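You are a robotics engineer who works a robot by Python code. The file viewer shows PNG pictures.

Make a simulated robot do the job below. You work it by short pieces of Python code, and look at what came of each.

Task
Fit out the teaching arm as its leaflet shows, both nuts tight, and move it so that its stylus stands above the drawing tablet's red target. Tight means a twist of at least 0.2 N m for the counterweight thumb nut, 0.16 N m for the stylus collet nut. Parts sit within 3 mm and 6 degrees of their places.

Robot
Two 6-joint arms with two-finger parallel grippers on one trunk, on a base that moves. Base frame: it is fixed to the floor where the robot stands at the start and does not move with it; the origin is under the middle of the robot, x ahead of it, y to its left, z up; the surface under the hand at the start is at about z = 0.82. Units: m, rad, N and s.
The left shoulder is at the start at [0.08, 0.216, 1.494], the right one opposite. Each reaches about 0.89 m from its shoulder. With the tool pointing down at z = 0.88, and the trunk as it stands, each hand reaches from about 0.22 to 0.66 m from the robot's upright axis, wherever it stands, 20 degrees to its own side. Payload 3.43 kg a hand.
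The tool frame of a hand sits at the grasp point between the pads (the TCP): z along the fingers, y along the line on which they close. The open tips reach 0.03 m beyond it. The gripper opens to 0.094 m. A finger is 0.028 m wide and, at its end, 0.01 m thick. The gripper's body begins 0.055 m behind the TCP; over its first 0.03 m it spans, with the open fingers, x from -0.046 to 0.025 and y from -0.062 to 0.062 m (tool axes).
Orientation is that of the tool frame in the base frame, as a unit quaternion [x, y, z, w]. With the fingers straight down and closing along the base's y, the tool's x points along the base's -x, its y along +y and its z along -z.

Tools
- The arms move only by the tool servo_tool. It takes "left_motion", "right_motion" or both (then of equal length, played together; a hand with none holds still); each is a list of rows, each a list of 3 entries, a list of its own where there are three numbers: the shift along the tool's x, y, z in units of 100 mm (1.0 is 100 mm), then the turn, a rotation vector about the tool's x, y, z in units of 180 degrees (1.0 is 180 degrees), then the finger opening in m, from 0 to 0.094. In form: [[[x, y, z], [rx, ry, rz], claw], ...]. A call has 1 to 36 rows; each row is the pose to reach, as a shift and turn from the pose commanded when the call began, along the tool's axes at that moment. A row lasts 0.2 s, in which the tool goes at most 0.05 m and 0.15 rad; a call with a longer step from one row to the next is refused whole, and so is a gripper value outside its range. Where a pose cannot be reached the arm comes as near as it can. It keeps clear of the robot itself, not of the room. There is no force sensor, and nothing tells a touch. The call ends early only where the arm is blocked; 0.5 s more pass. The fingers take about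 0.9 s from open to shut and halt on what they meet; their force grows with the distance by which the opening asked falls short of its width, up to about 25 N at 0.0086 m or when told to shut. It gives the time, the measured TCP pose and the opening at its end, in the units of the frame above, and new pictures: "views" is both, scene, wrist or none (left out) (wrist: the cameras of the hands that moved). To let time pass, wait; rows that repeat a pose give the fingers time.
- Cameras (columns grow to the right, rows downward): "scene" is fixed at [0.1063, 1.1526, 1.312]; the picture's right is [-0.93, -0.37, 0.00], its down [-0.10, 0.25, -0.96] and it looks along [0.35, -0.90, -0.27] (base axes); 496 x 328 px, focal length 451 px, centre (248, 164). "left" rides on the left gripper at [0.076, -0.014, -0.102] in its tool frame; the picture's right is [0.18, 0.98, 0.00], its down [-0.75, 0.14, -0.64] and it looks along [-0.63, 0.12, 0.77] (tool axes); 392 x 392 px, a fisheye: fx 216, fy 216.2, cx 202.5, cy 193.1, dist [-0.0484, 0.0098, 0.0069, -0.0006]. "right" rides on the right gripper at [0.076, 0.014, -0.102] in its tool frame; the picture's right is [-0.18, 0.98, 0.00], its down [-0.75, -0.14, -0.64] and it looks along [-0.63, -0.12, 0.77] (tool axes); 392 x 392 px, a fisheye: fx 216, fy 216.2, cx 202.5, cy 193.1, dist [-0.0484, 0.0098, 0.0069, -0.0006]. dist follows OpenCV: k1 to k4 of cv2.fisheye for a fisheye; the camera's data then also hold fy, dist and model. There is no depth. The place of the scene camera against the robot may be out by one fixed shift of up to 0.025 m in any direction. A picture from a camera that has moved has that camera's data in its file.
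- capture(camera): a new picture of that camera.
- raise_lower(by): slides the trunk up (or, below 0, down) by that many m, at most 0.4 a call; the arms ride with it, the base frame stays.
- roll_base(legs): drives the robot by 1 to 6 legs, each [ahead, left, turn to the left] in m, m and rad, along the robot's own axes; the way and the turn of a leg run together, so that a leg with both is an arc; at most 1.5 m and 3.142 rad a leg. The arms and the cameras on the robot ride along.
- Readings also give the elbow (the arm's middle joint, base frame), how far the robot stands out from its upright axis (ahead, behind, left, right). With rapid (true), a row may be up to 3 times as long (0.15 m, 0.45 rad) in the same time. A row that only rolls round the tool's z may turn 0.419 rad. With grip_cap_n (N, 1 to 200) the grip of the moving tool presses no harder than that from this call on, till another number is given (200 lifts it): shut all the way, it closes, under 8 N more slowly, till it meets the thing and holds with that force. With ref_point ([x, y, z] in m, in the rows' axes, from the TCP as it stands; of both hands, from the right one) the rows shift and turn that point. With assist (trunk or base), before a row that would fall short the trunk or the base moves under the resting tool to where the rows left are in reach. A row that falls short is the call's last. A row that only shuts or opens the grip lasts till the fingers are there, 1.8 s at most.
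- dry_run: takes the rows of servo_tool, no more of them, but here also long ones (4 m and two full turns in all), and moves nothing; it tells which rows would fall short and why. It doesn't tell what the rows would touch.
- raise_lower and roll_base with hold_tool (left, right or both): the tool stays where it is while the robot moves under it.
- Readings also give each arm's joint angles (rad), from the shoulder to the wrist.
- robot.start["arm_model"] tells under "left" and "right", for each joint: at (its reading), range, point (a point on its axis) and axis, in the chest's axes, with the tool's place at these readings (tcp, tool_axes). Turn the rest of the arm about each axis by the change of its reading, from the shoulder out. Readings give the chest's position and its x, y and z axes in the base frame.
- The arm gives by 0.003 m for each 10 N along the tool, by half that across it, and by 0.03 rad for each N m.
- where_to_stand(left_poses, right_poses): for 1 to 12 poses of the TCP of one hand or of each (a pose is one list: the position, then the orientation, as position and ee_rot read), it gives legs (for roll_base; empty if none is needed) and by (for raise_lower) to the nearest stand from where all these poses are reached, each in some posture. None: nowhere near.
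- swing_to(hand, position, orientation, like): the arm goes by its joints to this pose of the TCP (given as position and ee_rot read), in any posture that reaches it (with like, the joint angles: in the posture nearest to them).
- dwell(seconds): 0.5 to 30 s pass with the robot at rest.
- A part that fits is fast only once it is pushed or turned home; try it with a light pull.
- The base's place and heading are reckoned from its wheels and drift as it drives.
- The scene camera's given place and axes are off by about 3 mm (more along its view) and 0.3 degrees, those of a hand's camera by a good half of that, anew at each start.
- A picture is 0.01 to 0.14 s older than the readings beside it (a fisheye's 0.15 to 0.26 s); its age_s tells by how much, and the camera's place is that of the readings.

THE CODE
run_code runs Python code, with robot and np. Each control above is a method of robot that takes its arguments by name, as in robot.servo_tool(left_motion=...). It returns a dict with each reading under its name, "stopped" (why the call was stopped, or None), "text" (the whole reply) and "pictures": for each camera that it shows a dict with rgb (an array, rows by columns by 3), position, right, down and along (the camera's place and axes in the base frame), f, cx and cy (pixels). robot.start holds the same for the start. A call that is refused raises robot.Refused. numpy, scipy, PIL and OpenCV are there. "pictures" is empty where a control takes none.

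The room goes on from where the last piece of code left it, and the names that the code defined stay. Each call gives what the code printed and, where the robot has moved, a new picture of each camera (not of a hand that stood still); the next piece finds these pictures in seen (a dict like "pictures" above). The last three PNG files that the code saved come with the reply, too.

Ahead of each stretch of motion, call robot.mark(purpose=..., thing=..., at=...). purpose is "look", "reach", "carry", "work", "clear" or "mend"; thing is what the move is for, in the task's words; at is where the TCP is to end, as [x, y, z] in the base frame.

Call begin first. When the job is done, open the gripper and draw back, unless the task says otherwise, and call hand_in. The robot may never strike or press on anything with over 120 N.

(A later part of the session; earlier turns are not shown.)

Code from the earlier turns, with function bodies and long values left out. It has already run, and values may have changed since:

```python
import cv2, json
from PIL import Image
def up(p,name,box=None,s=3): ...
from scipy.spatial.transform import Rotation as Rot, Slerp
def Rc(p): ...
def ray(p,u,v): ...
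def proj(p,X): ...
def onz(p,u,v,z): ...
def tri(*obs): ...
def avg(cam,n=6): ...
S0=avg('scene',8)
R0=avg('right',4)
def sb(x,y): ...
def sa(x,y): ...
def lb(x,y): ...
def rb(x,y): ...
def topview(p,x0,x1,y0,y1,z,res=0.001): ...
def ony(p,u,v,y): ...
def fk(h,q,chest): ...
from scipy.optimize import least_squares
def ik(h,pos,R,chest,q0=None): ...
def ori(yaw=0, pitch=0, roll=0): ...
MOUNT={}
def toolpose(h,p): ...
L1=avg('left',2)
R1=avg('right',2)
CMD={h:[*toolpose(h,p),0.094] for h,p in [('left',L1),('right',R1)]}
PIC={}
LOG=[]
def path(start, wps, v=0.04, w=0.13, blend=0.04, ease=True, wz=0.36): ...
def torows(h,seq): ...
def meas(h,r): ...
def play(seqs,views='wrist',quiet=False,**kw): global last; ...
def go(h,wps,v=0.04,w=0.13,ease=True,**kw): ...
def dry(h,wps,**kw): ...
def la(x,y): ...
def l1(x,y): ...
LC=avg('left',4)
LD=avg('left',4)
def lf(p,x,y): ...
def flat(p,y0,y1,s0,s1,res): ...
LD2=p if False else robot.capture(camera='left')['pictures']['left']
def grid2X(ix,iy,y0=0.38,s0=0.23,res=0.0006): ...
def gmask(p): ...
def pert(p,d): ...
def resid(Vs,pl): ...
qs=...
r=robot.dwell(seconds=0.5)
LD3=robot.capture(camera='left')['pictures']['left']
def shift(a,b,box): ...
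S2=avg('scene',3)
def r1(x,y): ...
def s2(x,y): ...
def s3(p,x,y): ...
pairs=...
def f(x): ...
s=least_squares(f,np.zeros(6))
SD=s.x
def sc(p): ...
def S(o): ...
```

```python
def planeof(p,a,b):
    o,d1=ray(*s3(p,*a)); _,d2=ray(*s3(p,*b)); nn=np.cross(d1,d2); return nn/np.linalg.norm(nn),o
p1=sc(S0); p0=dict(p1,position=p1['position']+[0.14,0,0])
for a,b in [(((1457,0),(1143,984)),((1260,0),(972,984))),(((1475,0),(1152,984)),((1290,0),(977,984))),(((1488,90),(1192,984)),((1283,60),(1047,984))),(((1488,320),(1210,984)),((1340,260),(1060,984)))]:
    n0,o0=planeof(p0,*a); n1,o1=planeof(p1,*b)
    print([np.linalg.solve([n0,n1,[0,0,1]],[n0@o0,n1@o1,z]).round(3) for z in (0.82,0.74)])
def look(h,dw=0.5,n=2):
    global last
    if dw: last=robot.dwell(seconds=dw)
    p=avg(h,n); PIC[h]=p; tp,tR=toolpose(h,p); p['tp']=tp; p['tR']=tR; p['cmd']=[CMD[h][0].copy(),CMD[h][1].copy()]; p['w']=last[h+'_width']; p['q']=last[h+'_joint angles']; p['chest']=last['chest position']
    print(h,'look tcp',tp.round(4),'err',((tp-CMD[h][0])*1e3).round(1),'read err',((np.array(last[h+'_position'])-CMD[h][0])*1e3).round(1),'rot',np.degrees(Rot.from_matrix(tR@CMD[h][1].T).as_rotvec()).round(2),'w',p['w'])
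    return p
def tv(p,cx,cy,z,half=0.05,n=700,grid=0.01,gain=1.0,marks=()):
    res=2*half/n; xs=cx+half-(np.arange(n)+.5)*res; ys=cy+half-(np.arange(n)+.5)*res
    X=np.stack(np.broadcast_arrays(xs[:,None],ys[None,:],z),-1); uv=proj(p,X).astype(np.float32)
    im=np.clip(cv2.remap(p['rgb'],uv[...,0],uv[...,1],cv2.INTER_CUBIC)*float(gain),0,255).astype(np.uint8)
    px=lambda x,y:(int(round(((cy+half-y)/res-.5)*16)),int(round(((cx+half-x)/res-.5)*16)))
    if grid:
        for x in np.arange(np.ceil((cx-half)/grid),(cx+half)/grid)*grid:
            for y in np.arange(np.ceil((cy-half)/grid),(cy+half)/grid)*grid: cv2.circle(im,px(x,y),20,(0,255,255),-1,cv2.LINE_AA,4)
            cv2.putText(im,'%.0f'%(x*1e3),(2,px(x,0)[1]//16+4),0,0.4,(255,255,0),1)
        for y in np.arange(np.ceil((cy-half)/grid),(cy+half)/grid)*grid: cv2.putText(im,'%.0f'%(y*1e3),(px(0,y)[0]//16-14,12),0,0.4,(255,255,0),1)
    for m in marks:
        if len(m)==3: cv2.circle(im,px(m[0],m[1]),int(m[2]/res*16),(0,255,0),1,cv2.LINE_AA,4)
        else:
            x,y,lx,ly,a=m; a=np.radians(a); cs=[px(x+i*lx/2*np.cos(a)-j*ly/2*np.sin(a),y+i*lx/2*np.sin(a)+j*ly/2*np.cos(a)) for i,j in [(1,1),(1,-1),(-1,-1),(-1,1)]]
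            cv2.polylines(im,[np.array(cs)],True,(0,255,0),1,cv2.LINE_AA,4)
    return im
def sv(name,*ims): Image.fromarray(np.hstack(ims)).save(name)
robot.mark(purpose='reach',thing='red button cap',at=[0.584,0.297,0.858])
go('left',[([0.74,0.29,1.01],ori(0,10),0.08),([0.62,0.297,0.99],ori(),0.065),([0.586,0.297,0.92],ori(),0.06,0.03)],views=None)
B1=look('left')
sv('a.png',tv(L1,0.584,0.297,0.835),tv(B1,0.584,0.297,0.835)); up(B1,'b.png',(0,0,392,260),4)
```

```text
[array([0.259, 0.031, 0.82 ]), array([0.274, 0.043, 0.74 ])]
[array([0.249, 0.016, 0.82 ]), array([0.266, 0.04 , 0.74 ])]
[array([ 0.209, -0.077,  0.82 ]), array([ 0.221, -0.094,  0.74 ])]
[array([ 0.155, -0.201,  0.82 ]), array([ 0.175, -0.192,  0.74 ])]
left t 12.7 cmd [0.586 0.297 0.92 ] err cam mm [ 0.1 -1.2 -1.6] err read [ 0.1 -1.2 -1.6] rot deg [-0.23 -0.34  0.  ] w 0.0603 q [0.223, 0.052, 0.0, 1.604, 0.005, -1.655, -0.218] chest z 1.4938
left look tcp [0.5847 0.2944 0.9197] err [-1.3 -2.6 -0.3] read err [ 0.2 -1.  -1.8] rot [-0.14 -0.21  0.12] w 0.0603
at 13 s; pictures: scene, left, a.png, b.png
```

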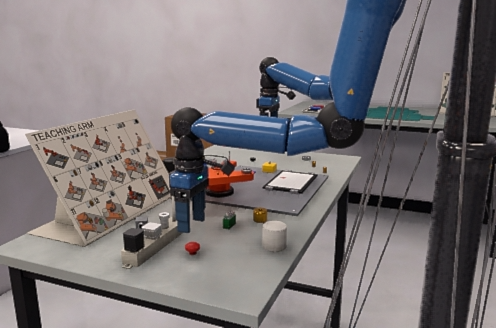

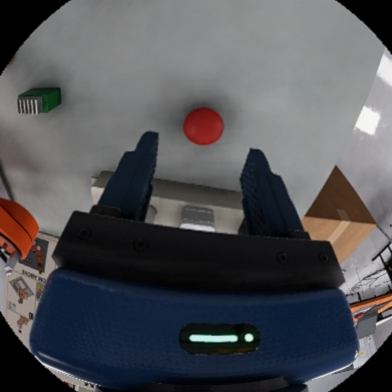

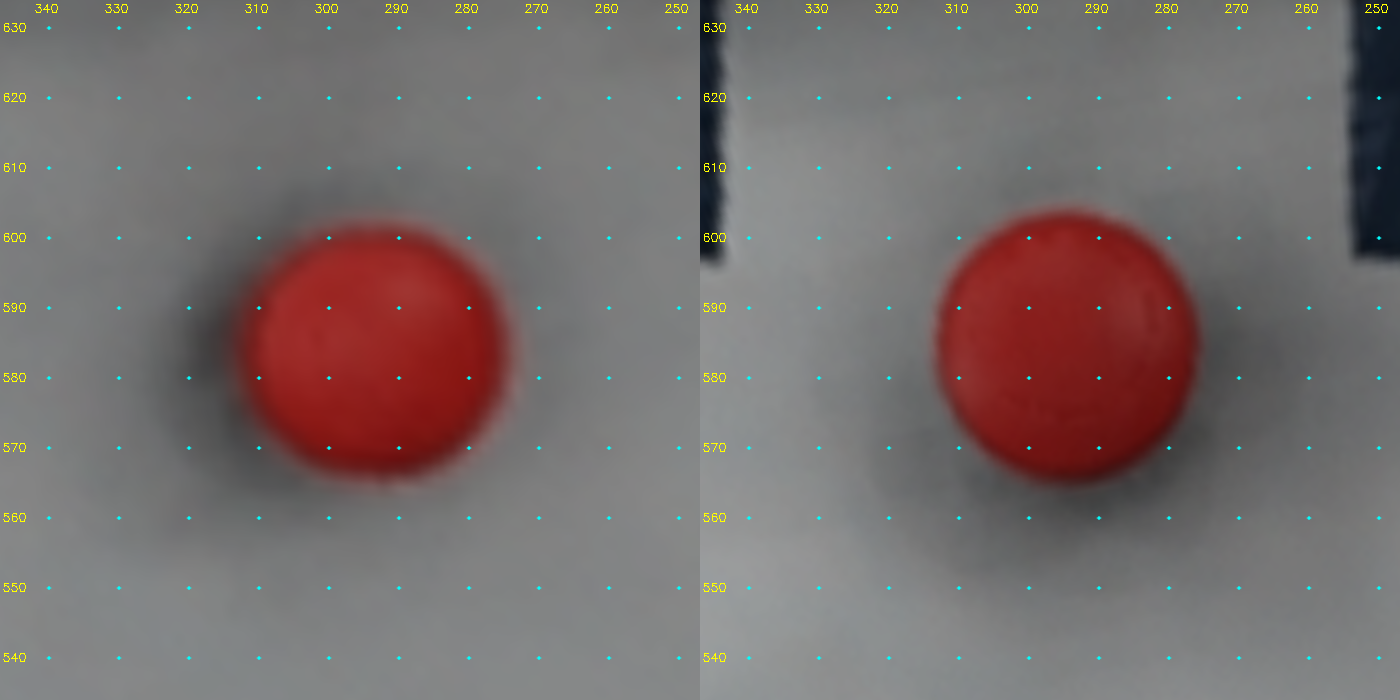

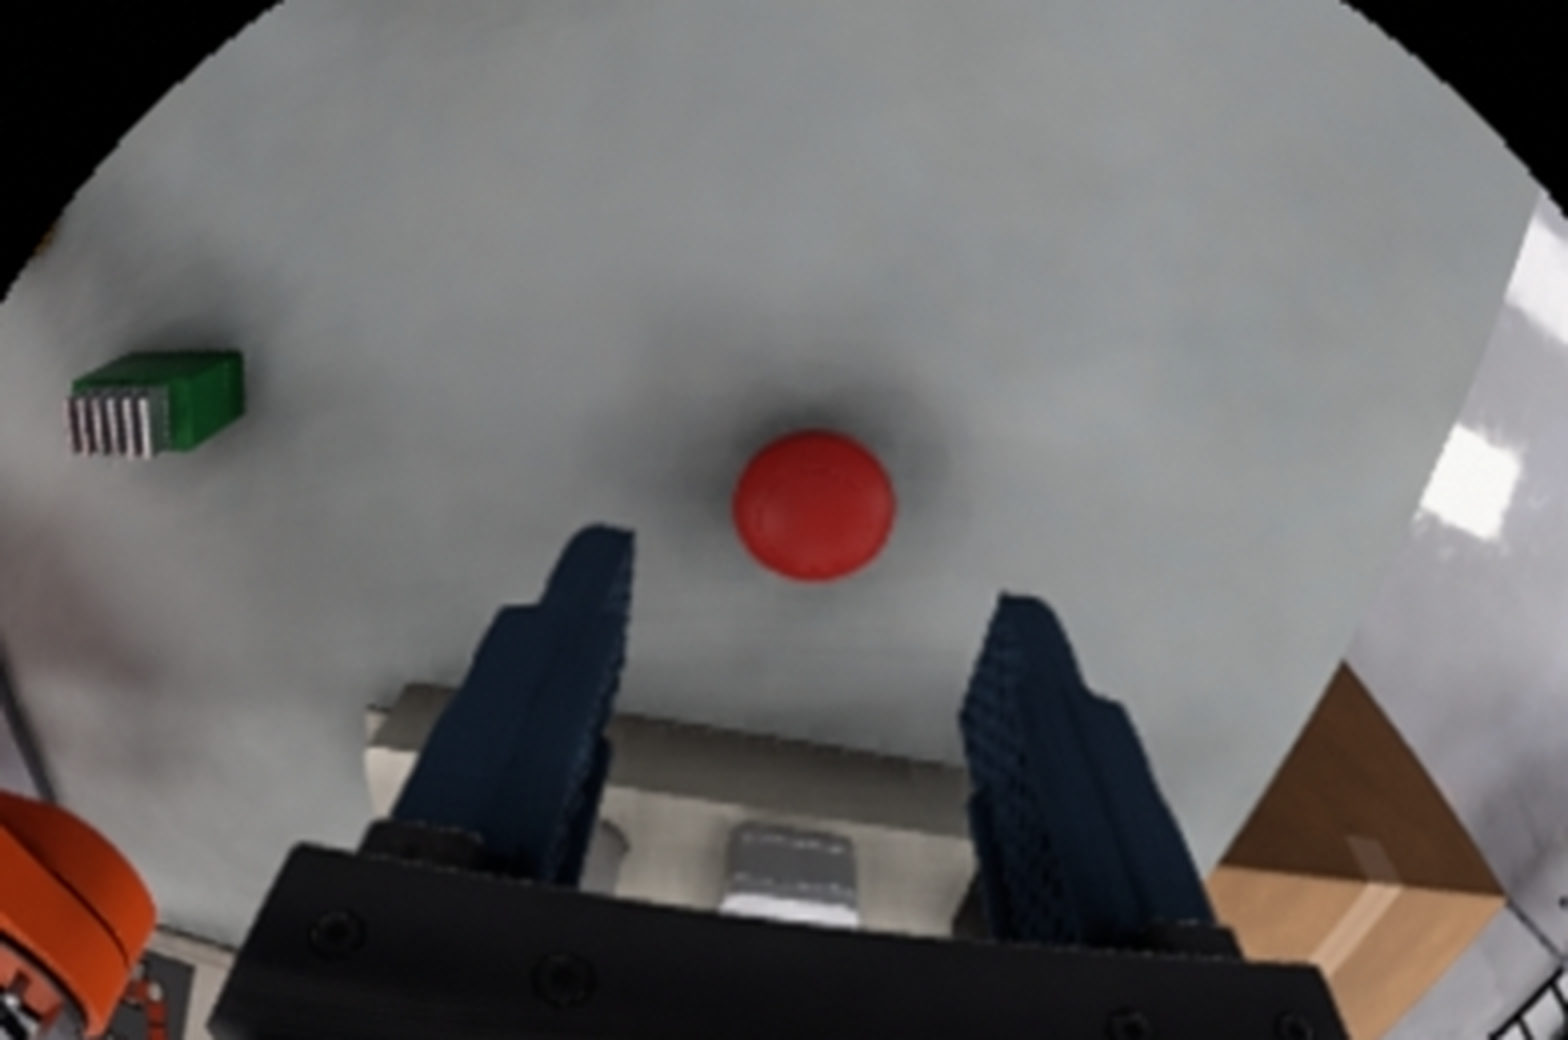

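```python
def toolcam(h,p):
    t,Rm=MOUNT[h]; return dict(p,position=t.copy(),right=Rm[:,0],down=Rm[:,1],along=Rm[:,2])
def zoom(p,u,v,r=20,s=18,gain=1.0,marks=()):
    M=np.array([[s,0,(r-u)*s],[0,s,(r-v)*s]],float); im=cv2.warpAffine(p['rgb'],M,(int(2*r*s),int(2*r*s)),flags=cv2.INTER_CUBIC)
    im=np.clip(im*float(gain),0,255).astype(np.uint8); st=5 if r<=25 else 10
    for a in range(int(np.ceil((u-r)/st))*st,int(u+r)+1,st):
        cv2.putText(im,str(a),(int((a-u+r)*s)-12,12),0,0.4,(255,255,0),1)
        for b in range(int(np.ceil((v-r)/st))*st,int(v+r)+1,st): cv2.circle(im,(int((a-u+r)*s),int((b-v+r)*s)),1,(0,255,255),-1)
    for b in range(int(np.ceil((v-r)/st))*st,int(v+r)+1,st): cv2.putText(im,str(b),(2,int((b-v+r)*s)+4),0,0.4,(255,255,0),1)
    for m in marks:
        pts=(proj(p,np.asarray(m,float))-[u-r,v-r])*s
        if pts.ndim==1: cv2.drawMarker(im,tuple(int(round(a)) for a in pts),(0,255,0),cv2.MARKER_CROSS,10,1)
        else: cv2.polylines(im,[np.round(pts*16).astype(np.int32)],False,(0,255,0),1,cv2.LINE_AA,4)
    return im
def circ(cx,cy,z,r,n=60): a=np.linspace(0,2*np.pi,n); return np.stack([cx+r*np.cos(a),cy+r*np.sin(a),z+0*a],-1)
sv('a.png',zoom(B1,150,148,25,14,1.6),zoom(B1,255,165,25,14,1.6))
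sv('b.png',zoom(L1,122,146,25,14,1.6),zoom(L1,278,170,25,14,1.6))
sv('c.png',zoom(sc(S2),192,247,12,30,marks=[circ(0.5843,0.2943,0.836,0.0185),circ(0.5843,0.2943,0.82,0.009)]),zoom(sc(S2),269,166,12,30))
```

```text
at 13 s; pictures: a.png, b.png, c.png
```

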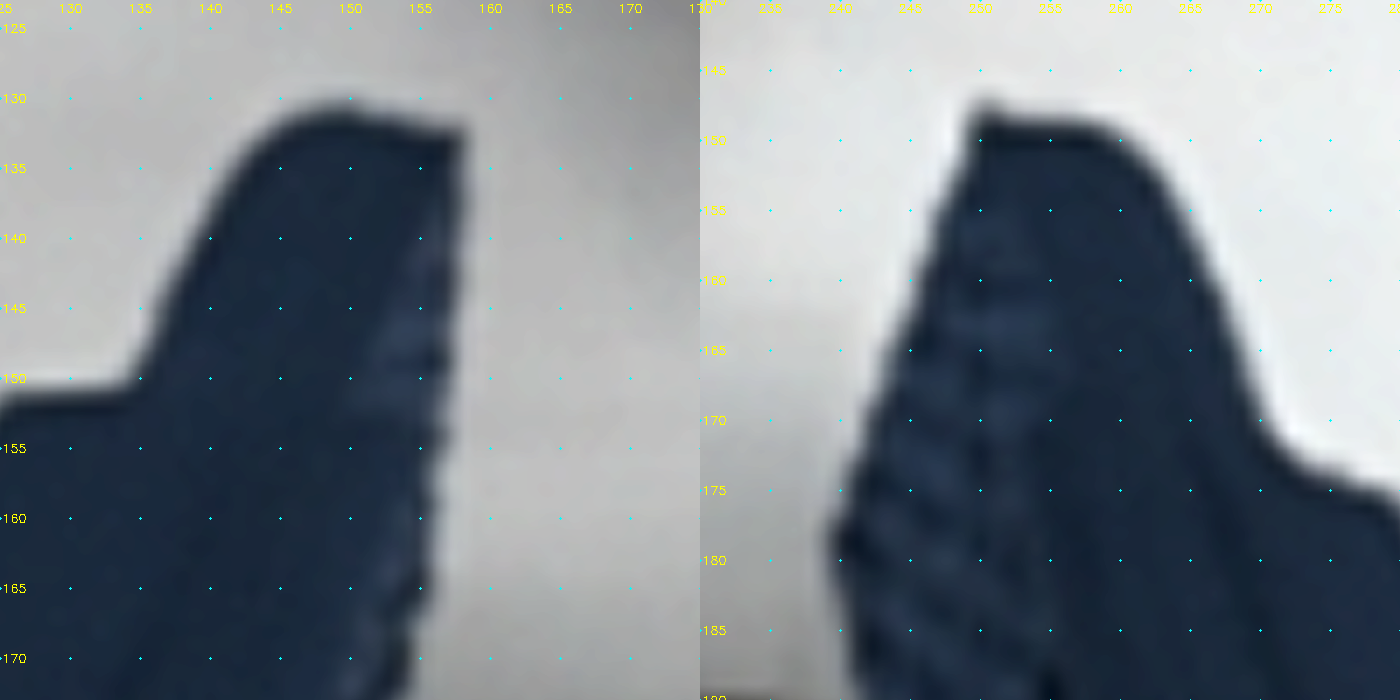

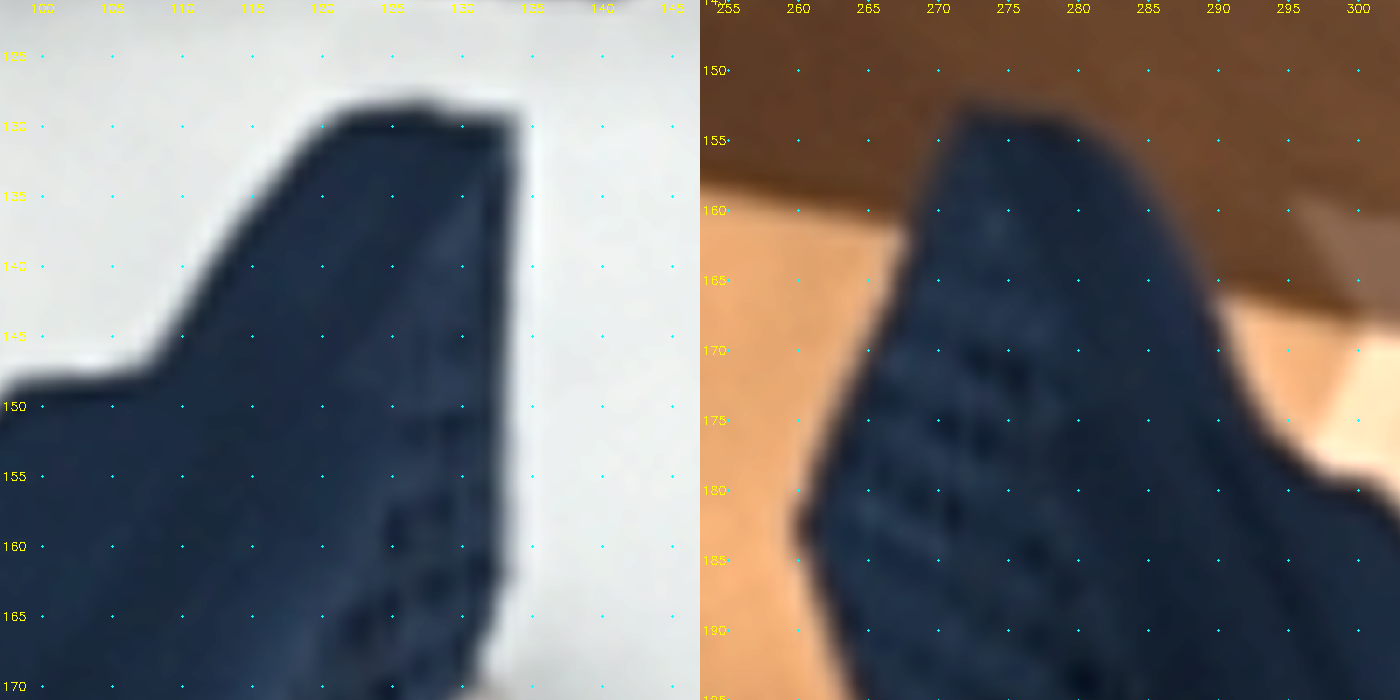

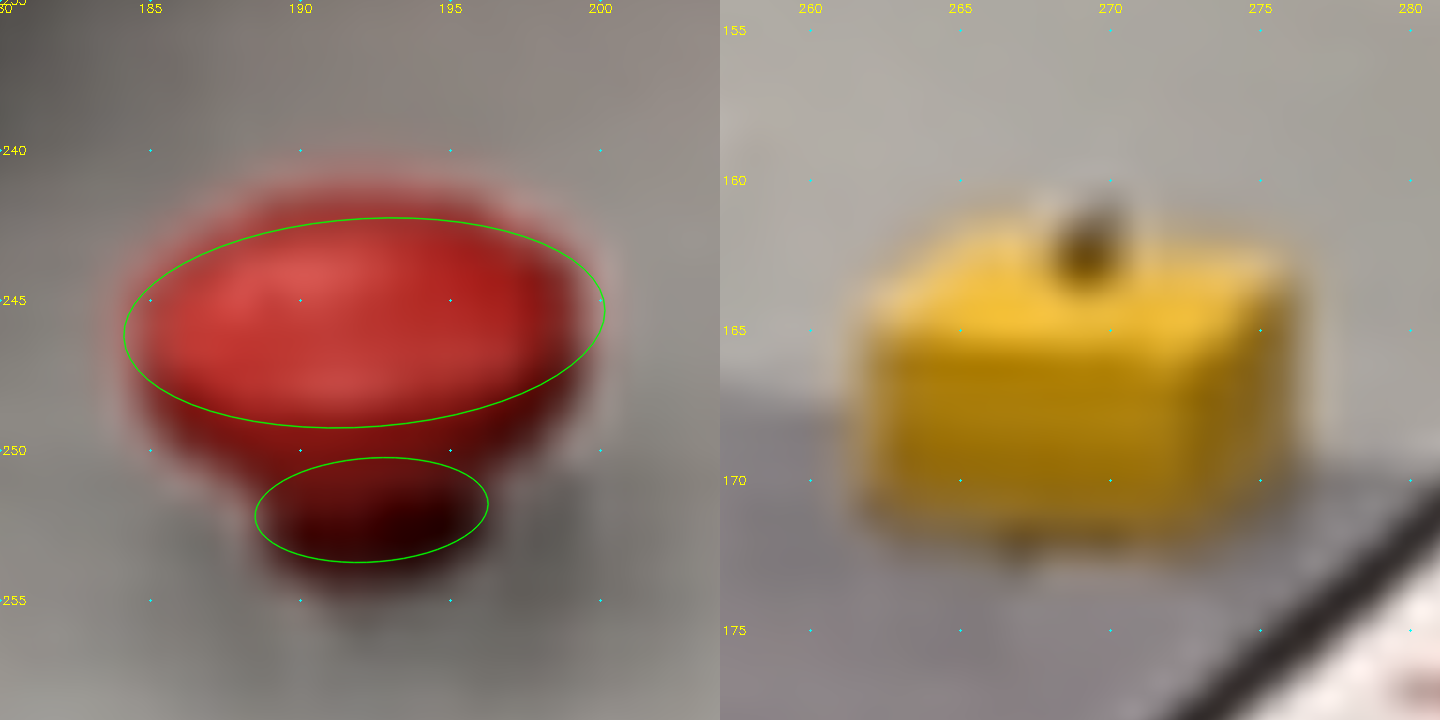

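```python
def fingercal(h,obs):
    # obs: (u,v,side,width); corner at (x, y0+side*(w/2+d), z)
    tc=toolcam(h,PIC.get(h,R1))
    def f(x): return np.concatenate([proj(tc,[x[0],x[1]+s_*(w/2+x[3]),x[2]])-[u,v] for u,v,s_,w in obs])
    s=least_squares(f,[0.014,0,0.03,0]); return (s.x*1e3).round(2),s.fun.round(2)
print(fingercal('left',[(158.2,132.2,-1,0.0603),(249.7,147.7,1,0.0603),(134.0,129.0,-1,0.0939),(271.5,152.2,1,0.0939)]))
print(fingercal('left',[(156.0,164.5,-1,0.0603),(239.3,178.5,1,0.0603),(133.2,162.0,-1,0.0939),(259.8,182.5,1,0.0939)]))
tc=toolcam('left',B1)
for u,v in [(134.5,150.6),(125,151.2),(145,131.5),(270.5,172.3),(280,176)]:
    o,d=ray(tc,u,v); print((o+d*(0.0125-o[0])/d[0])*1e3)
```

```text
(array([15.01, -1.23, 27.66,  1.19]), array([-0.01, -0.14,  0.02, -0.22, -0.  ,  0.26,  0.01,  0.09]))
(array([-9.97, -1.28, 25.21,  0.47]), array([-0.21,  0.84, -0.04, -0.38,  0.06,  0.31,  0.25, -0.82]))
[ 12.5        -42.29723121   4.07191504]
[ 12.5        -47.59001268   2.13620996]
[ 12.5        -42.34907686  31.34456902]
[12.5        40.31508296  4.13926849]
[12.5        46.46767486  2.00632262]
at 13 s; pictures: none, as the robot has not moved
```

```python
DEL={'left':np.array([0.0015,-0.00125,-0.001]),'right':np.zeros(3)}
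def cor(h,p):
    if p.get('cor'): return p
    tp,tR=toolpose(h,p); return dict(p,position=np.array(p['position'])-tR@DEL[h],cor=True,tp=tp,tR=tR)
def toolcam(h,p):
    t,Rm=MOUNT[h]; return dict(p,position=t-DEL[h],right=Rm[:,0],down=Rm[:,1],along=Rm[:,2])
_look=look
def look(h,dw=0.5,n=2):
    p=cor(h,_look(h,dw,n)); PIC[h]=p; return p
def grip(h,w,**kw):
    r=play({h:[(CMD[h][0],CMD[h][1],w)]},views=None,quiet=True,**kw); print(h,'width',r[h+'_width'],'t',r['time_s']); return r
go('left',[([0.586,0.297,0.875],ori(),0.054,0.03),([0.586,0.297,0.857],ori(),0.052,0.015)],views=None)
B2=look('left',0)
grip('left',0.0)
B3=look('left',0)
sv('a.png',tv(B2,0.585,0.295,0.834,0.04),tv(B3,0.585,0.295,0.834,0.04))
```

```text
left t 15.2 cmd [0.586 0.297 0.857] err cam mm [-1.3 -1.8  3. ] err read [-1.3 -1.8  3. ] rot deg [-0.23 -0.34  0.  ] w 0.0522 q [0.216, 0.068, 0.0, 1.401, 0.003, -1.464, -0.213] chest z 1.4933
left look tcp [0.5828 0.2937 0.8613] err [-3.2 -3.3  4.3] read err [-1.3 -1.8  3. ] rot [-0.14 -0.15  0.09] w 0.0522
left width 0.0001 t 17.3
left look tcp [0.5849 0.2958 0.8581] err [-1.1 -1.2  1.1] read err [-0.3 -0.5 -0.2] rot [-0.21  0.    0.04] w 0.0001
at 17 s; pictures: scene, left, a.png
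```

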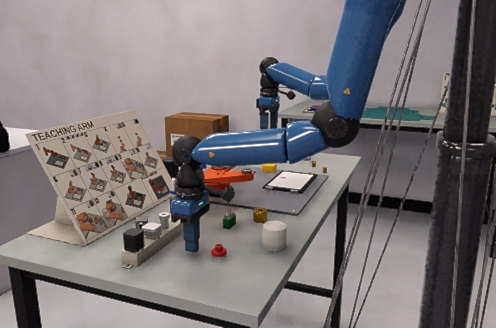

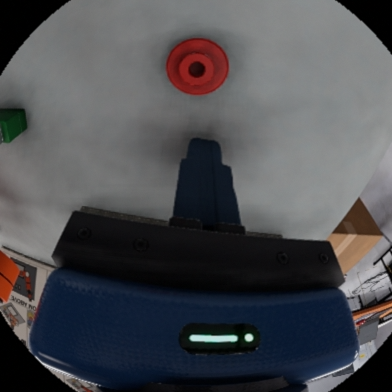

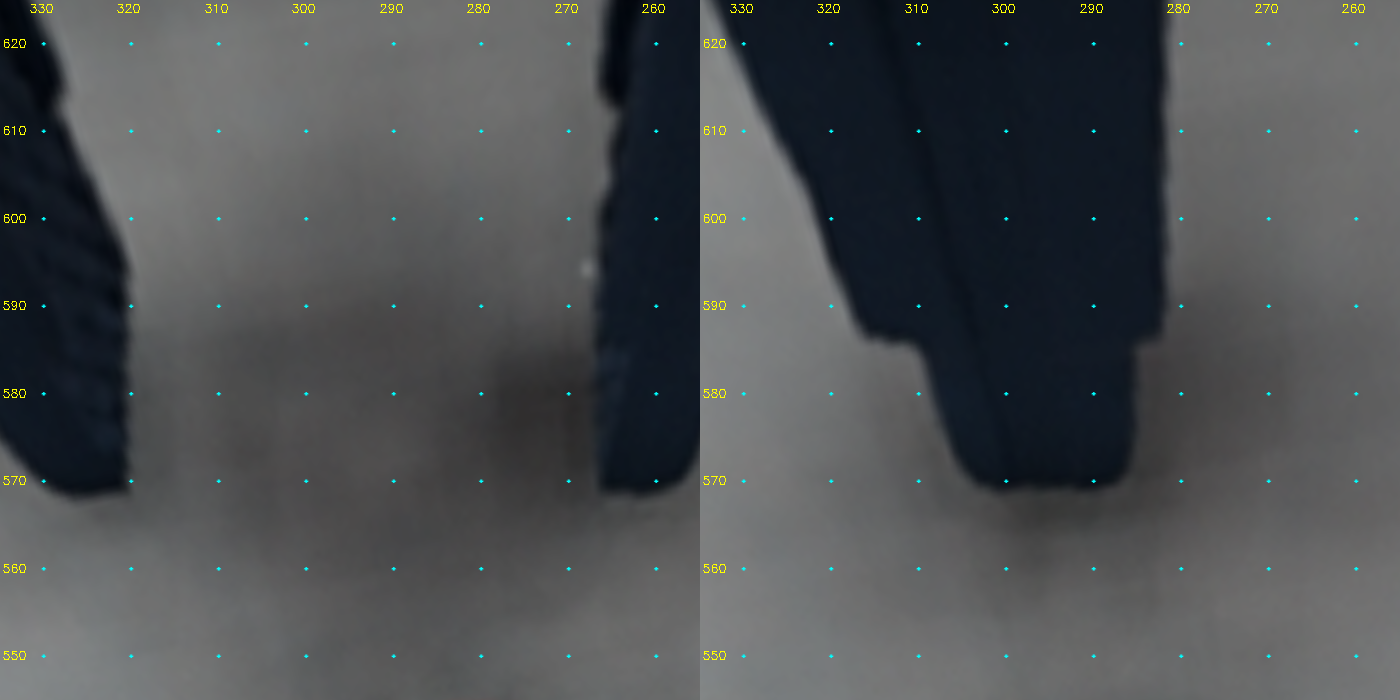

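```python
B4=look('left',0); S3=sc(avg('scene',2))
sv('a.png',*[cv2.resize(p['rgb'][:260,60:340],None,fx=2,fy=2,interpolation=cv2.INTER_CUBIC) for p in (B1,B2,B3)])
sv('b.png',zoom(S3,208,246,25,14),tv(B4,0.535,0.29,0.828,0.04))
s_=path([np.array([0.586,0.297,0.92]),ori(),0.06],[(np.array([0.586,0.297,0.875]),ori(),0.054,0.03),(np.array([0.586,0.297,0.857]),ori(),0.052,0.015)])
for x in s_: print(x[0].round(4),round(x[2],4))
```

```text
left look tcp [0.5849 0.2958 0.8581] err [-1.1 -1.2  1.1] read err [-0.3 -0.5 -0.2] rot [-0.21  0.    0.04] w 0.0001
[0.586  0.297  0.9084] 0.0584
[0.586  0.297  0.8816] 0.0549
[0.586  0.297  0.8628] 0.0526
[0.586 0.297 0.857] 0.052
at 17 s; pictures: a.png, b.png
```

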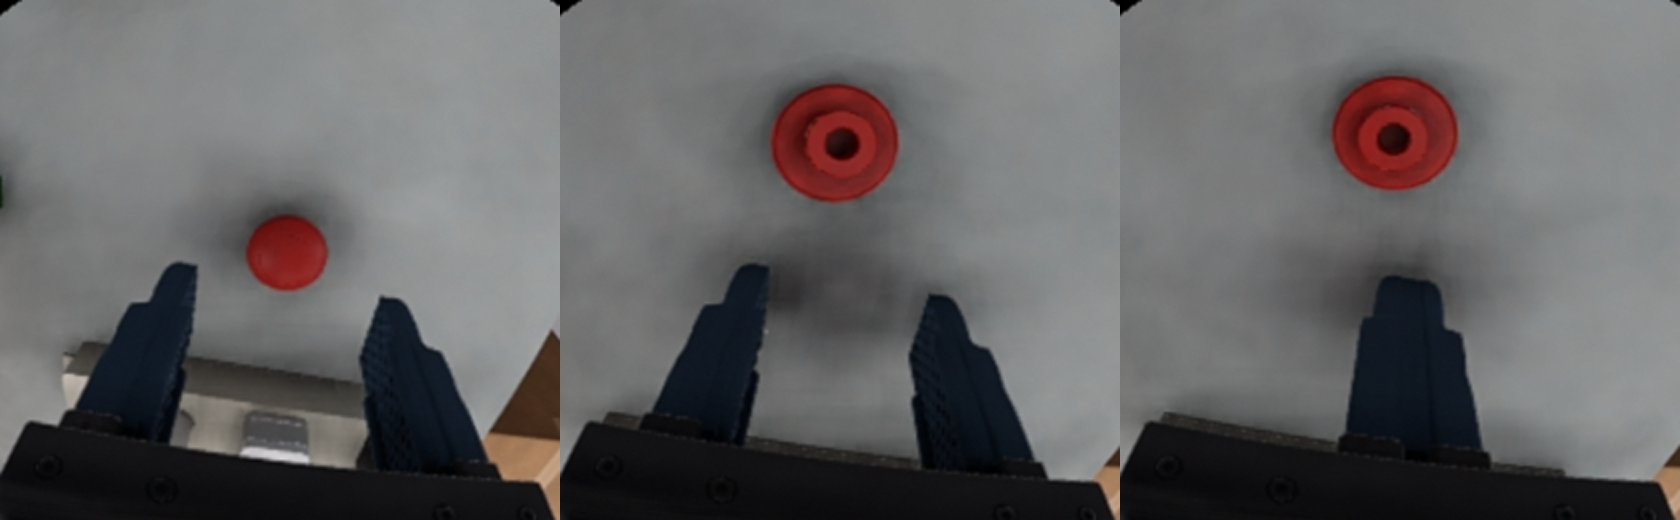

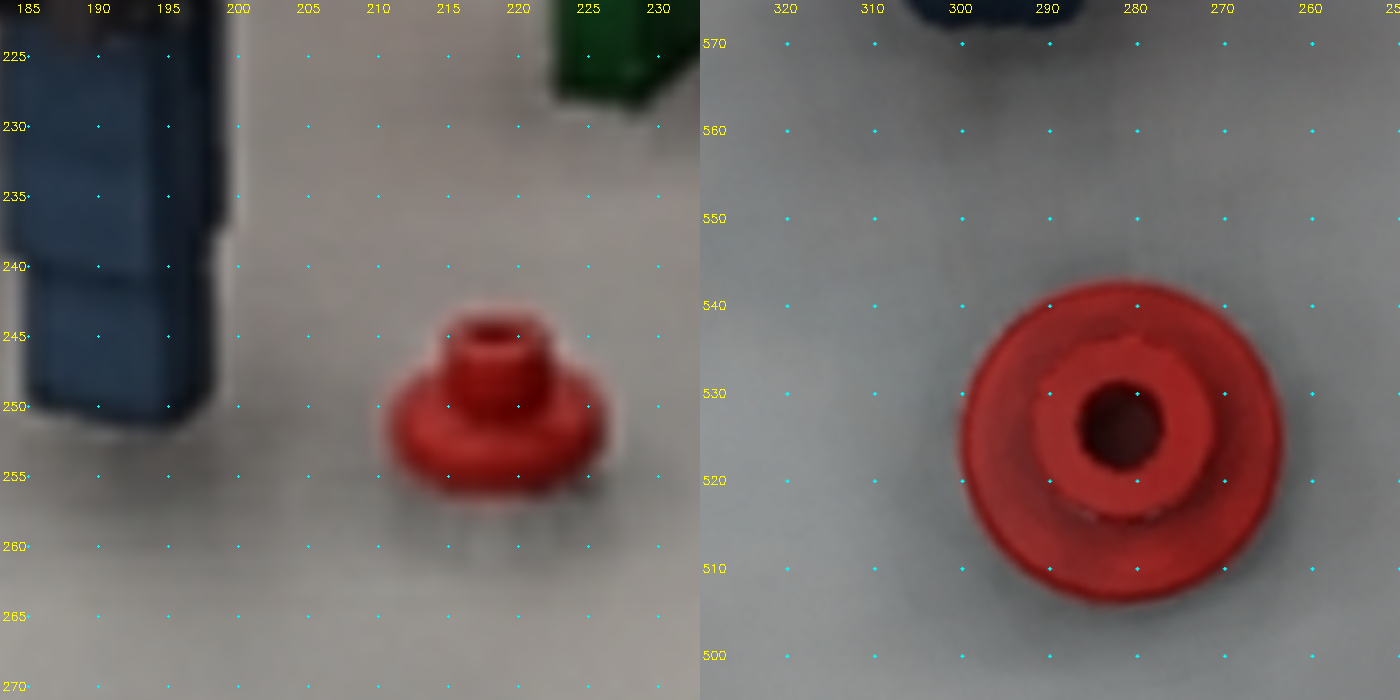

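```python
robot.mark(purpose='mend',thing='red button cap',at=[0.5245,0.282,0.863])
go('left',[([0.58,0.295,0.895],ori(),0.03,0.025),([0.535,0.284,0.90],ori(),0.05,0.025),([0.525,0.283,0.888],ori(),0.05,0.012)],views=None)
B5=look('left')
sv('a.png',tv(B5,0.525,0.282,0.842,0.04),tv(B4,0.525,0.282,0.842,0.04))
```

```text
left t 19.3 cmd [0.525 0.283 0.888] err cam mm [-0.7 -0.3  0.4] err read [-0.7 -0.3  0.4] rot deg [-0.11 -0.46  0.23] w 0.0527 q [0.225, -0.117, 0.0, 1.693, 0.003, -1.571, -0.22] chest z 1.4931
left look tcp [0.5241 0.2824 0.8906] err [-0.9 -0.6  2.6] read err [-0.6 -0.3  0.4] rot [-0.11 -0.24  0.12] w 0.0499
at 20 s; pictures: scene, left, a.png
```

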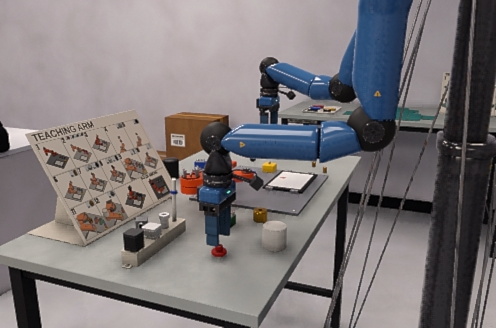

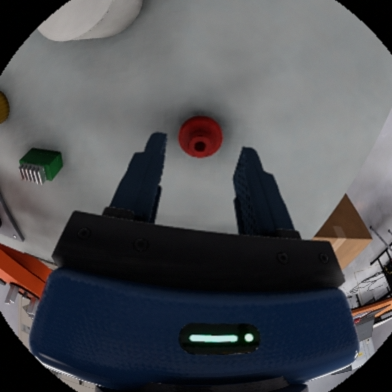

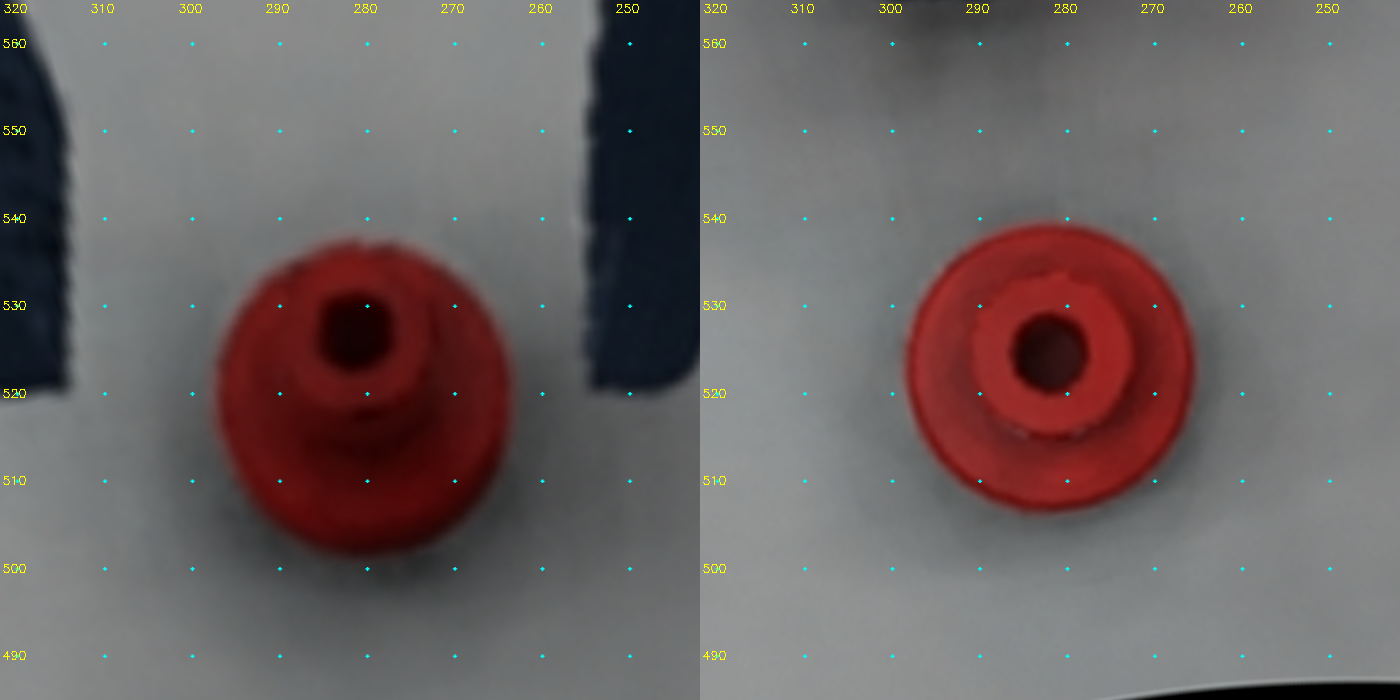

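```python
CH=np.array([0.1395,-0.0008,1.4936]); YAW=-0.0036
def fkw(h,q,cz=None):
    p,R,_=fk(h,q,np.zeros(3)); Rz=Rot.from_euler('z',YAW).as_matrix(); c_=CH.copy()
    if cz: c_[2]=cz
    return Rz@p+c_,Rz@R
for nm,p in [('B1',B1),('B2',B2),('B3',B3),('B5',B5)]:
    fp,fR=fkw('left',p['q']); print(nm,'cam-fk',((p['tp']-fp)*1e3).round(1),np.degrees(Rot.from_matrix(p['tR']@fR.T).as_rotvec()).round(2),'fk-cmd',((fp-p['cmd'][0])*1e3).round(1),p['chest'],p['q'])
for k in range(4):
    fp,fR=fkw('left',qs[k]); print('cam-fk',((LOG[k][3]-fp)*1e3).round(1),np.degrees(Rot.from_matrix(LOG[k][4]@fR.T).as_rotvec()).round(2),'read-fk',((LOG[k][5][0]-fp)*1e3).round(1))
B1=cor('left',B1)
sv('a.png',zoom(B1,42,100,28,12,1.4),zoom(B5,42,165,28,12,1.4))
sv('b.png',zoom(B4,20,125,28,12,1.4),zoom(S3,229,219,14,24,1.3))
```

```text
B1 cam-fk [-2.6 -1.4  0.7] [-0.01  0.01  0.06] fk-cmd [ 1.2 -1.2 -1. ] [0.1376, -0.0007, 1.4941] [0.223, 0.052, 0.0, 1.604, 0.003, -1.653, -0.218]
B2 cam-fk [-3.8  0.7  0.5] [-0.04  0.18  0.11] fk-cmd [ 0.6 -4.1  3.7] [0.1393, -0.0005, 1.4933] [0.216, 0.068, 0.0, 1.401, 0.003, -1.464, -0.213]
B3 cam-fk [-3.4 -1.  -0.7] [-0.09  0.28 -0.05] fk-cmd [ 2.3 -0.2  1.8] [0.1384, -0.0018, 1.4931] [0.225, 0.077, 0.0, 1.384, 0.003, -1.457, -0.22]
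B5 cam-fk [-1.8 -0.4  1.3] [-0.    0.1   0.04] fk-cmd [ 0.9 -0.3  1.2] [0.1381, -0.0021, 1.4931] [0.225, -0.117, 0.0, 1.693, 0.003, -1.571, -0.22]
cam-fk [-3.   0.1 -1.3] [0.04 0.24 0.01] read-fk [-0.9 -0.5 -0.6]
cam-fk [-2.3 -0.6  0.2] [-0.03 -0.    0.02] read-fk [-1.2 -0.5 -0.7]
cam-fk [-1.8 -0.7 -0.6] [-0.07 -0.06  0.06] read-fk [-0.4 -0.5 -0.5]
cam-fk [-3.2 -1.  -1.4] [ 0.11  0.25 -0.14] read-fk [-1.4 -0.8 -1. ]
at 20 s; pictures: a.png, b.png
```

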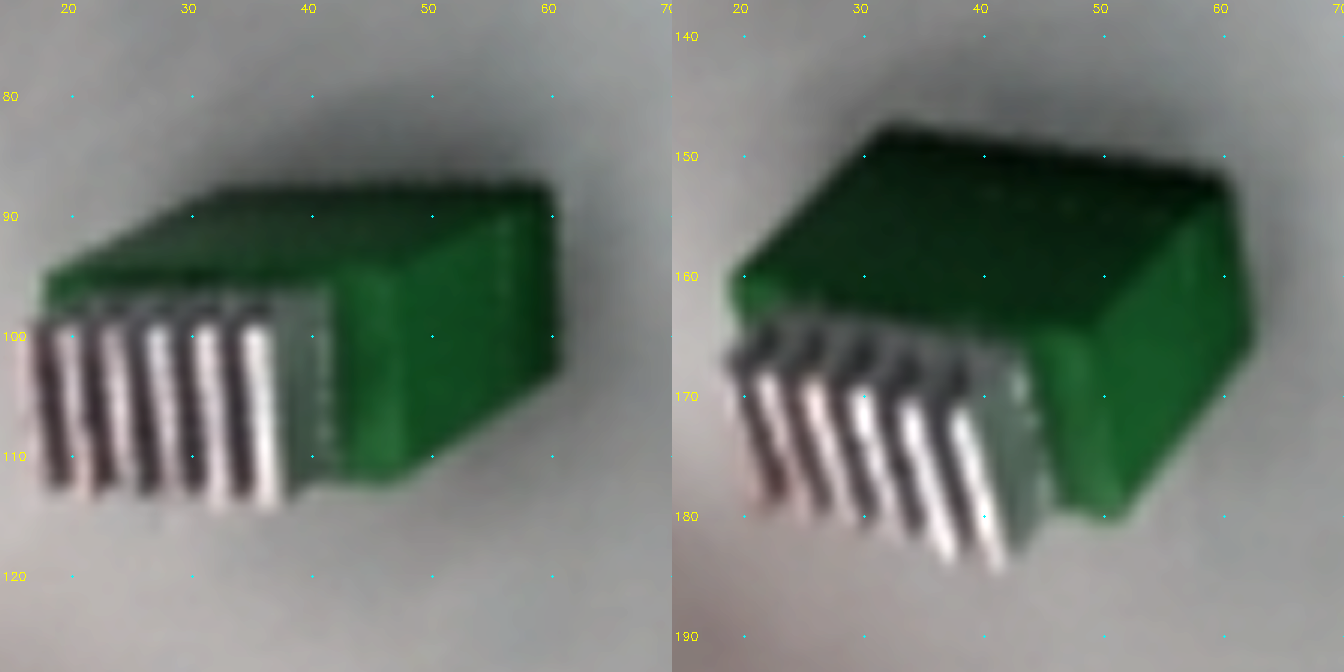

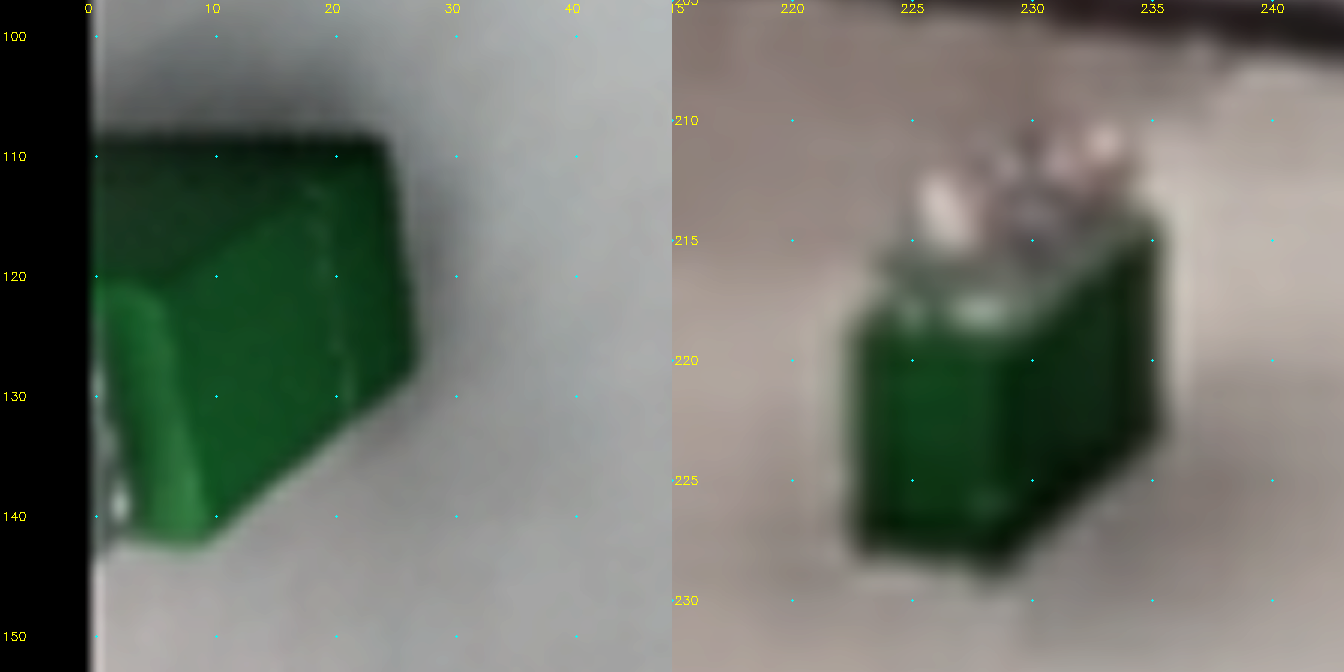

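```python
BIAS={'left':dict(cam=np.array([-1.35,-0.5,0.75])*1e-3,fk=np.array([1.35,0,0.9])*1e-3),'right':dict(cam=np.zeros(3),fk=np.zeros(3))}
TRUNK=[1.4936]
def setcam(h,p,tp,tR):
    t,Rm=MOUNT[h]; Rw=tR@Rm
    return dict(p,position=tp+tR@(t-DEL[h]),right=Rw[:,0],down=Rw[:,1],along=Rw[:,2],tp=tp,tR=tR,cor=True)
def fuse(h,r,cp=None):
    rp,rR=meas(h,r); fp,fR=fkw(h,r[h+'_joint angles'],TRUNK[0])
    ps=[rp,fp-BIAS[h]['fk']]; Rs=[fR,fR,rR]
    if cp is not None: ps.append(cp[0]-BIAS[h]['cam']); Rs+=[cp[1],cp[1]]
    return np.mean(ps,0),Rot.from_matrix(Rs).mean().as_matrix(),np.array(ps)
HIST=[]
def look(h,dw=0.5,n=2):
    global last
    if dw: last=robot.dwell(seconds=dw)
    p=avg(h,n); raw=toolpose(h,p); tp,tR,ps=fuse(h,last,raw)
    p=setcam(h,p,tp,tR); p.update(raw=raw,r=last,cmd=[CMD[h][0].copy(),CMD[h][1].copy()],w=last[h+'_width'],ps=ps,h=h); PIC[h]=p; HIST.append(p)
    print(h,'look tcp',tp.round(4),'err',((tp-CMD[h][0])*1e3).round(1),'spread',((ps-tp)*1e3).round(1).tolist(),'rot',np.degrees(Rot.from_matrix(tR@CMD[h][1].T).as_rotvec()).round(2),'w',p['w'],'t',last['time_s'])
    return p
def refuse(p,rd):
    fp,fR=fkw('left',p['q']); tp=np.mean([p['cmd'][0]+np.array(rd)*1e-3,fp-BIAS['left']['fk'],p['tp']-BIAS['left']['cam']],0)
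    return setcam('left',p,tp,Rot.from_matrix([fR,p['tR']]).mean().as_matrix())
b1=refuse(B1,[0.2,-1,-1.8]); b4=refuse(B4,[-0.3,-0.5,-0.2]); b5=refuse(B5,[-0.6,-0.3,0.4])
print(tri((b1,60.3,87.3),(b5,60.5,151.8),(b4,24.3,108.3)),tri((b1,60.8,103),(b5,62.7,165.8),(b4,26.8,128.3)))
print('top',tri((b1,47.5,112.3),(b5,51.5,180.3),(b4,9.3,142.5)))
h5=proj(B5,[0.5272,0.2813,0.842]); h4=proj(B4,[0.5246,0.2818,0.842]); print('hole',tri((b5,*h5),(b4,*h4)))
```

```text
(array([0.5619, 0.1397, 0.8212]), [0.0009, 0.0006, 0.001]) (array([0.5807, 0.1385, 0.8207]), [0.0011, 0.0005, 0.0012])
top (array([0.5818, 0.1375, 0.8454]), [0.0009, 0.0005, 0.0009])
hole (array([0.5258, 0.282 , 0.8441]), [0.0006, 0.0006])
at 20 s; pictures: none, as the robot has not moved
```

```python
go('left',[([0.526,0.2825,0.864],ori(),0.05,0.012)],views=None)
B6=look('left',0)
sv('a.png',tv(B6,0.525,0.282,0.844,0.04))
```

```text
left t 21.1 cmd [0.526  0.2825 0.864 ] err cam mm [1.5 0.  1.2] err read [1.5 0.  1.2] rot deg [-0.11 -0.46  0.  ] w 0.0499 q [0.222, -0.101, 0.0, 1.602, 0.003, -1.496, -0.218] chest z 1.4931
left look tcp [0.5271 0.2822 0.865 ] err [ 1.1 -0.3  1. ] spread [[0.4, 0.3, 0.2], [-0.1, 0.1, -0.4], [-0.3, -0.3, 0.3]] rot [-0.11 -0.34  0.02] w 0.0499 t 21.1
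at 21 s; pictures: scene, left, a.png
```

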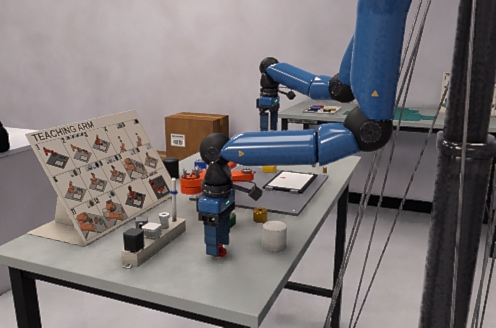

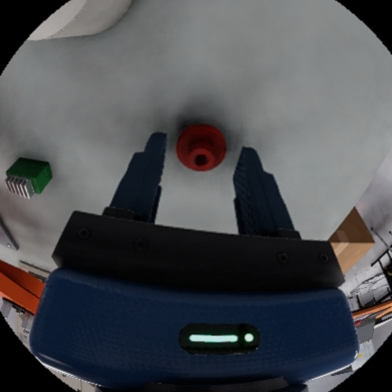

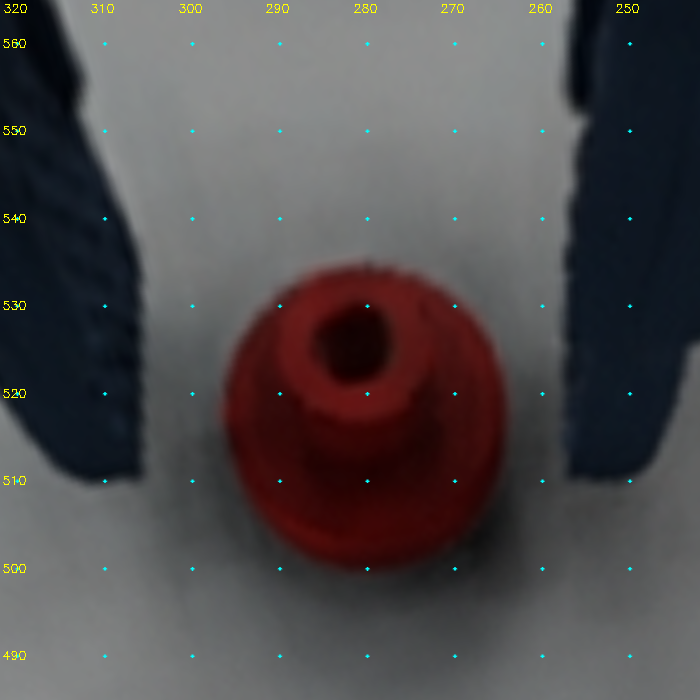

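```python
grip('left',0.0)
B7=look('left',0)
def RR(x,z):
    x=np.array(x,float);z=np.array(z,float);z/=np.linalg.norm(z);x=x-z*(x@z);x/=np.linalg.norm(x); return np.stack([x,np.cross(z,x),z],1)
def ikpath(h,seq,q0=None,cz=None):
    q=np.array(last[h+'_joint angles']) if q0 is None else q0; ch=CH.copy(); ch[2]=cz or TRUNK[0]
    for p,R,w in seq:
        q,e,el=ik(h,np.array(p),R,ch,q); print(np.round(p,3),q,e,el)
    return q
Rl_h=RR([0,0,1],[0,-1,0]); Rr_h=RR([-1,0,0],[0,1,0])
sl=path(CMD['left'],[(np.array([0.526,0.2825,0.93]),ori(),0.0,0.03),(np.array([0.53,0.22,1.08]),ori(25,0,-25),0.0),(np.array([0.55,0.0,1.14]),Rl_h,0.0)],w=0.14)
sr=path(CMD['right'],[(np.array([0.62,-0.36,1.08]),ori(0,0,25),0.094),(np.array([0.55,-0.12,1.14]),Rr_h,0.07)],w=0.14)
ikpath('left',sl[::2]); ikpath('right',sr[::2]); print(len(sl),len(sr))
for nm,pt,z in [('tip ring',s2(772,237),0.925),('elbow',s2(325,292),0.915),('shoulder',s2(552,222),0.915)]: print(nm,onz(*S(pt),z).round(3))
sv('a.png',zoom(B7,202,150,40,9,1.5))
```

```text
left width 0.0165 t 22.0
left look tcp [0.527  0.282  0.8653] err [ 1.  -0.5  1.3] spread [[0.1, 0.2, 0.1], [0.4, 0.4, -0.1], [-0.5, -0.5, 0.0]] rot [-0.1  -0.35  0.08] w 0.0165 t 22.0
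[0.526 0.282 0.875] [ 0.217 -0.107  0.     1.637 -0.    -1.531 -0.217] 0.0 [0.218 0.214 1.13 ]
[0.526 0.279 0.933] [ 0.222 -0.119  0.     1.832  0.025 -1.714 -0.194] 0.0 [0.213 0.214 1.13 ]
[0.528 0.253 1.001] [ 0.259 -0.118  0.     2.033  0.22  -1.895  0.018] 0.0 [0.213 0.213 1.13 ]
[0.53  0.224 1.067] [ 0.289 -0.108  0.     2.201  0.445 -2.007  0.324] 0.0002 [0.217 0.214 1.13 ]
[0.533 0.189 1.089] [ 0.257 -0.093  0.     2.183  0.63  -2.007  0.622] 0.0149 [0.222 0.216 1.13 ]
[0.536 0.152 1.099] [ 0.22  -0.056  0.     2.1    0.835 -2.007  0.914] 0.0187 [0.236 0.218 1.13 ]
[0.54  0.115 1.109] [ 0.184 -0.012  0.     2.002  1.044 -2.007  1.189] 0.0084 [0.252 0.221 1.131]
[0.543 0.078 1.119] [ 0.14   0.     0.     1.915  1.229 -1.935  1.413] 0.0 [0.256 0.22  1.131]
[0.546 0.041 1.129] [ 0.076 -0.026  0.     1.849  1.391 -1.774  1.582] 0.0 [0.247 0.217 1.131]
[0.549 0.007 1.138] [-0.01  -0.063  0.     1.798  1.538 -1.582  1.702] 0.0 [0.233 0.215 1.13 ]
[ 0.637 -0.4    1.008] [ 0.433  0.309  0.     1.543  0.044 -1.873 -0.418] 0.0 [ 0.351 -0.278  1.16 ]
[ 0.626 -0.374  1.056] [ 0.495  0.303  0.     1.644  0.314 -2.007 -0.359] 0.0181 [ 0.346 -0.285  1.159]
[ 0.611 -0.33   1.088] [ 0.528  0.229  0.     1.734  0.642 -2.007 -0.208] 0.0438 [ 0.322 -0.276  1.149]
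[ 0.594 -0.272  1.102] [ 0.51   0.151  0.     1.777  0.954 -2.007 -0.034] 0.0422 [ 0.299 -0.261  1.141]
[ 0.577 -0.214  1.117] [ 0.465  0.092  0.     1.782  1.234 -2.007  0.103] 0.0248 [ 0.282 -0.248  1.136]
[ 0.56  -0.156  1.131] [ 0.393  0.039  0.     1.749  1.48  -1.987  0.165] 0.0 [ 0.267 -0.236  1.133]
[ 0.55 -0.12  1.14] [ 0.317 -0.023  0.     1.739  1.618 -1.884  0.153] 0.0 [ 0.246 -0.225  1.131]
20 13
tip ring [ 0.593 -0.062  0.925]
elbow [0.73  0.032 0.915]
shoulder [ 0.693 -0.083  0.915]
at 22 s; pictures: scene, left, a.png
```

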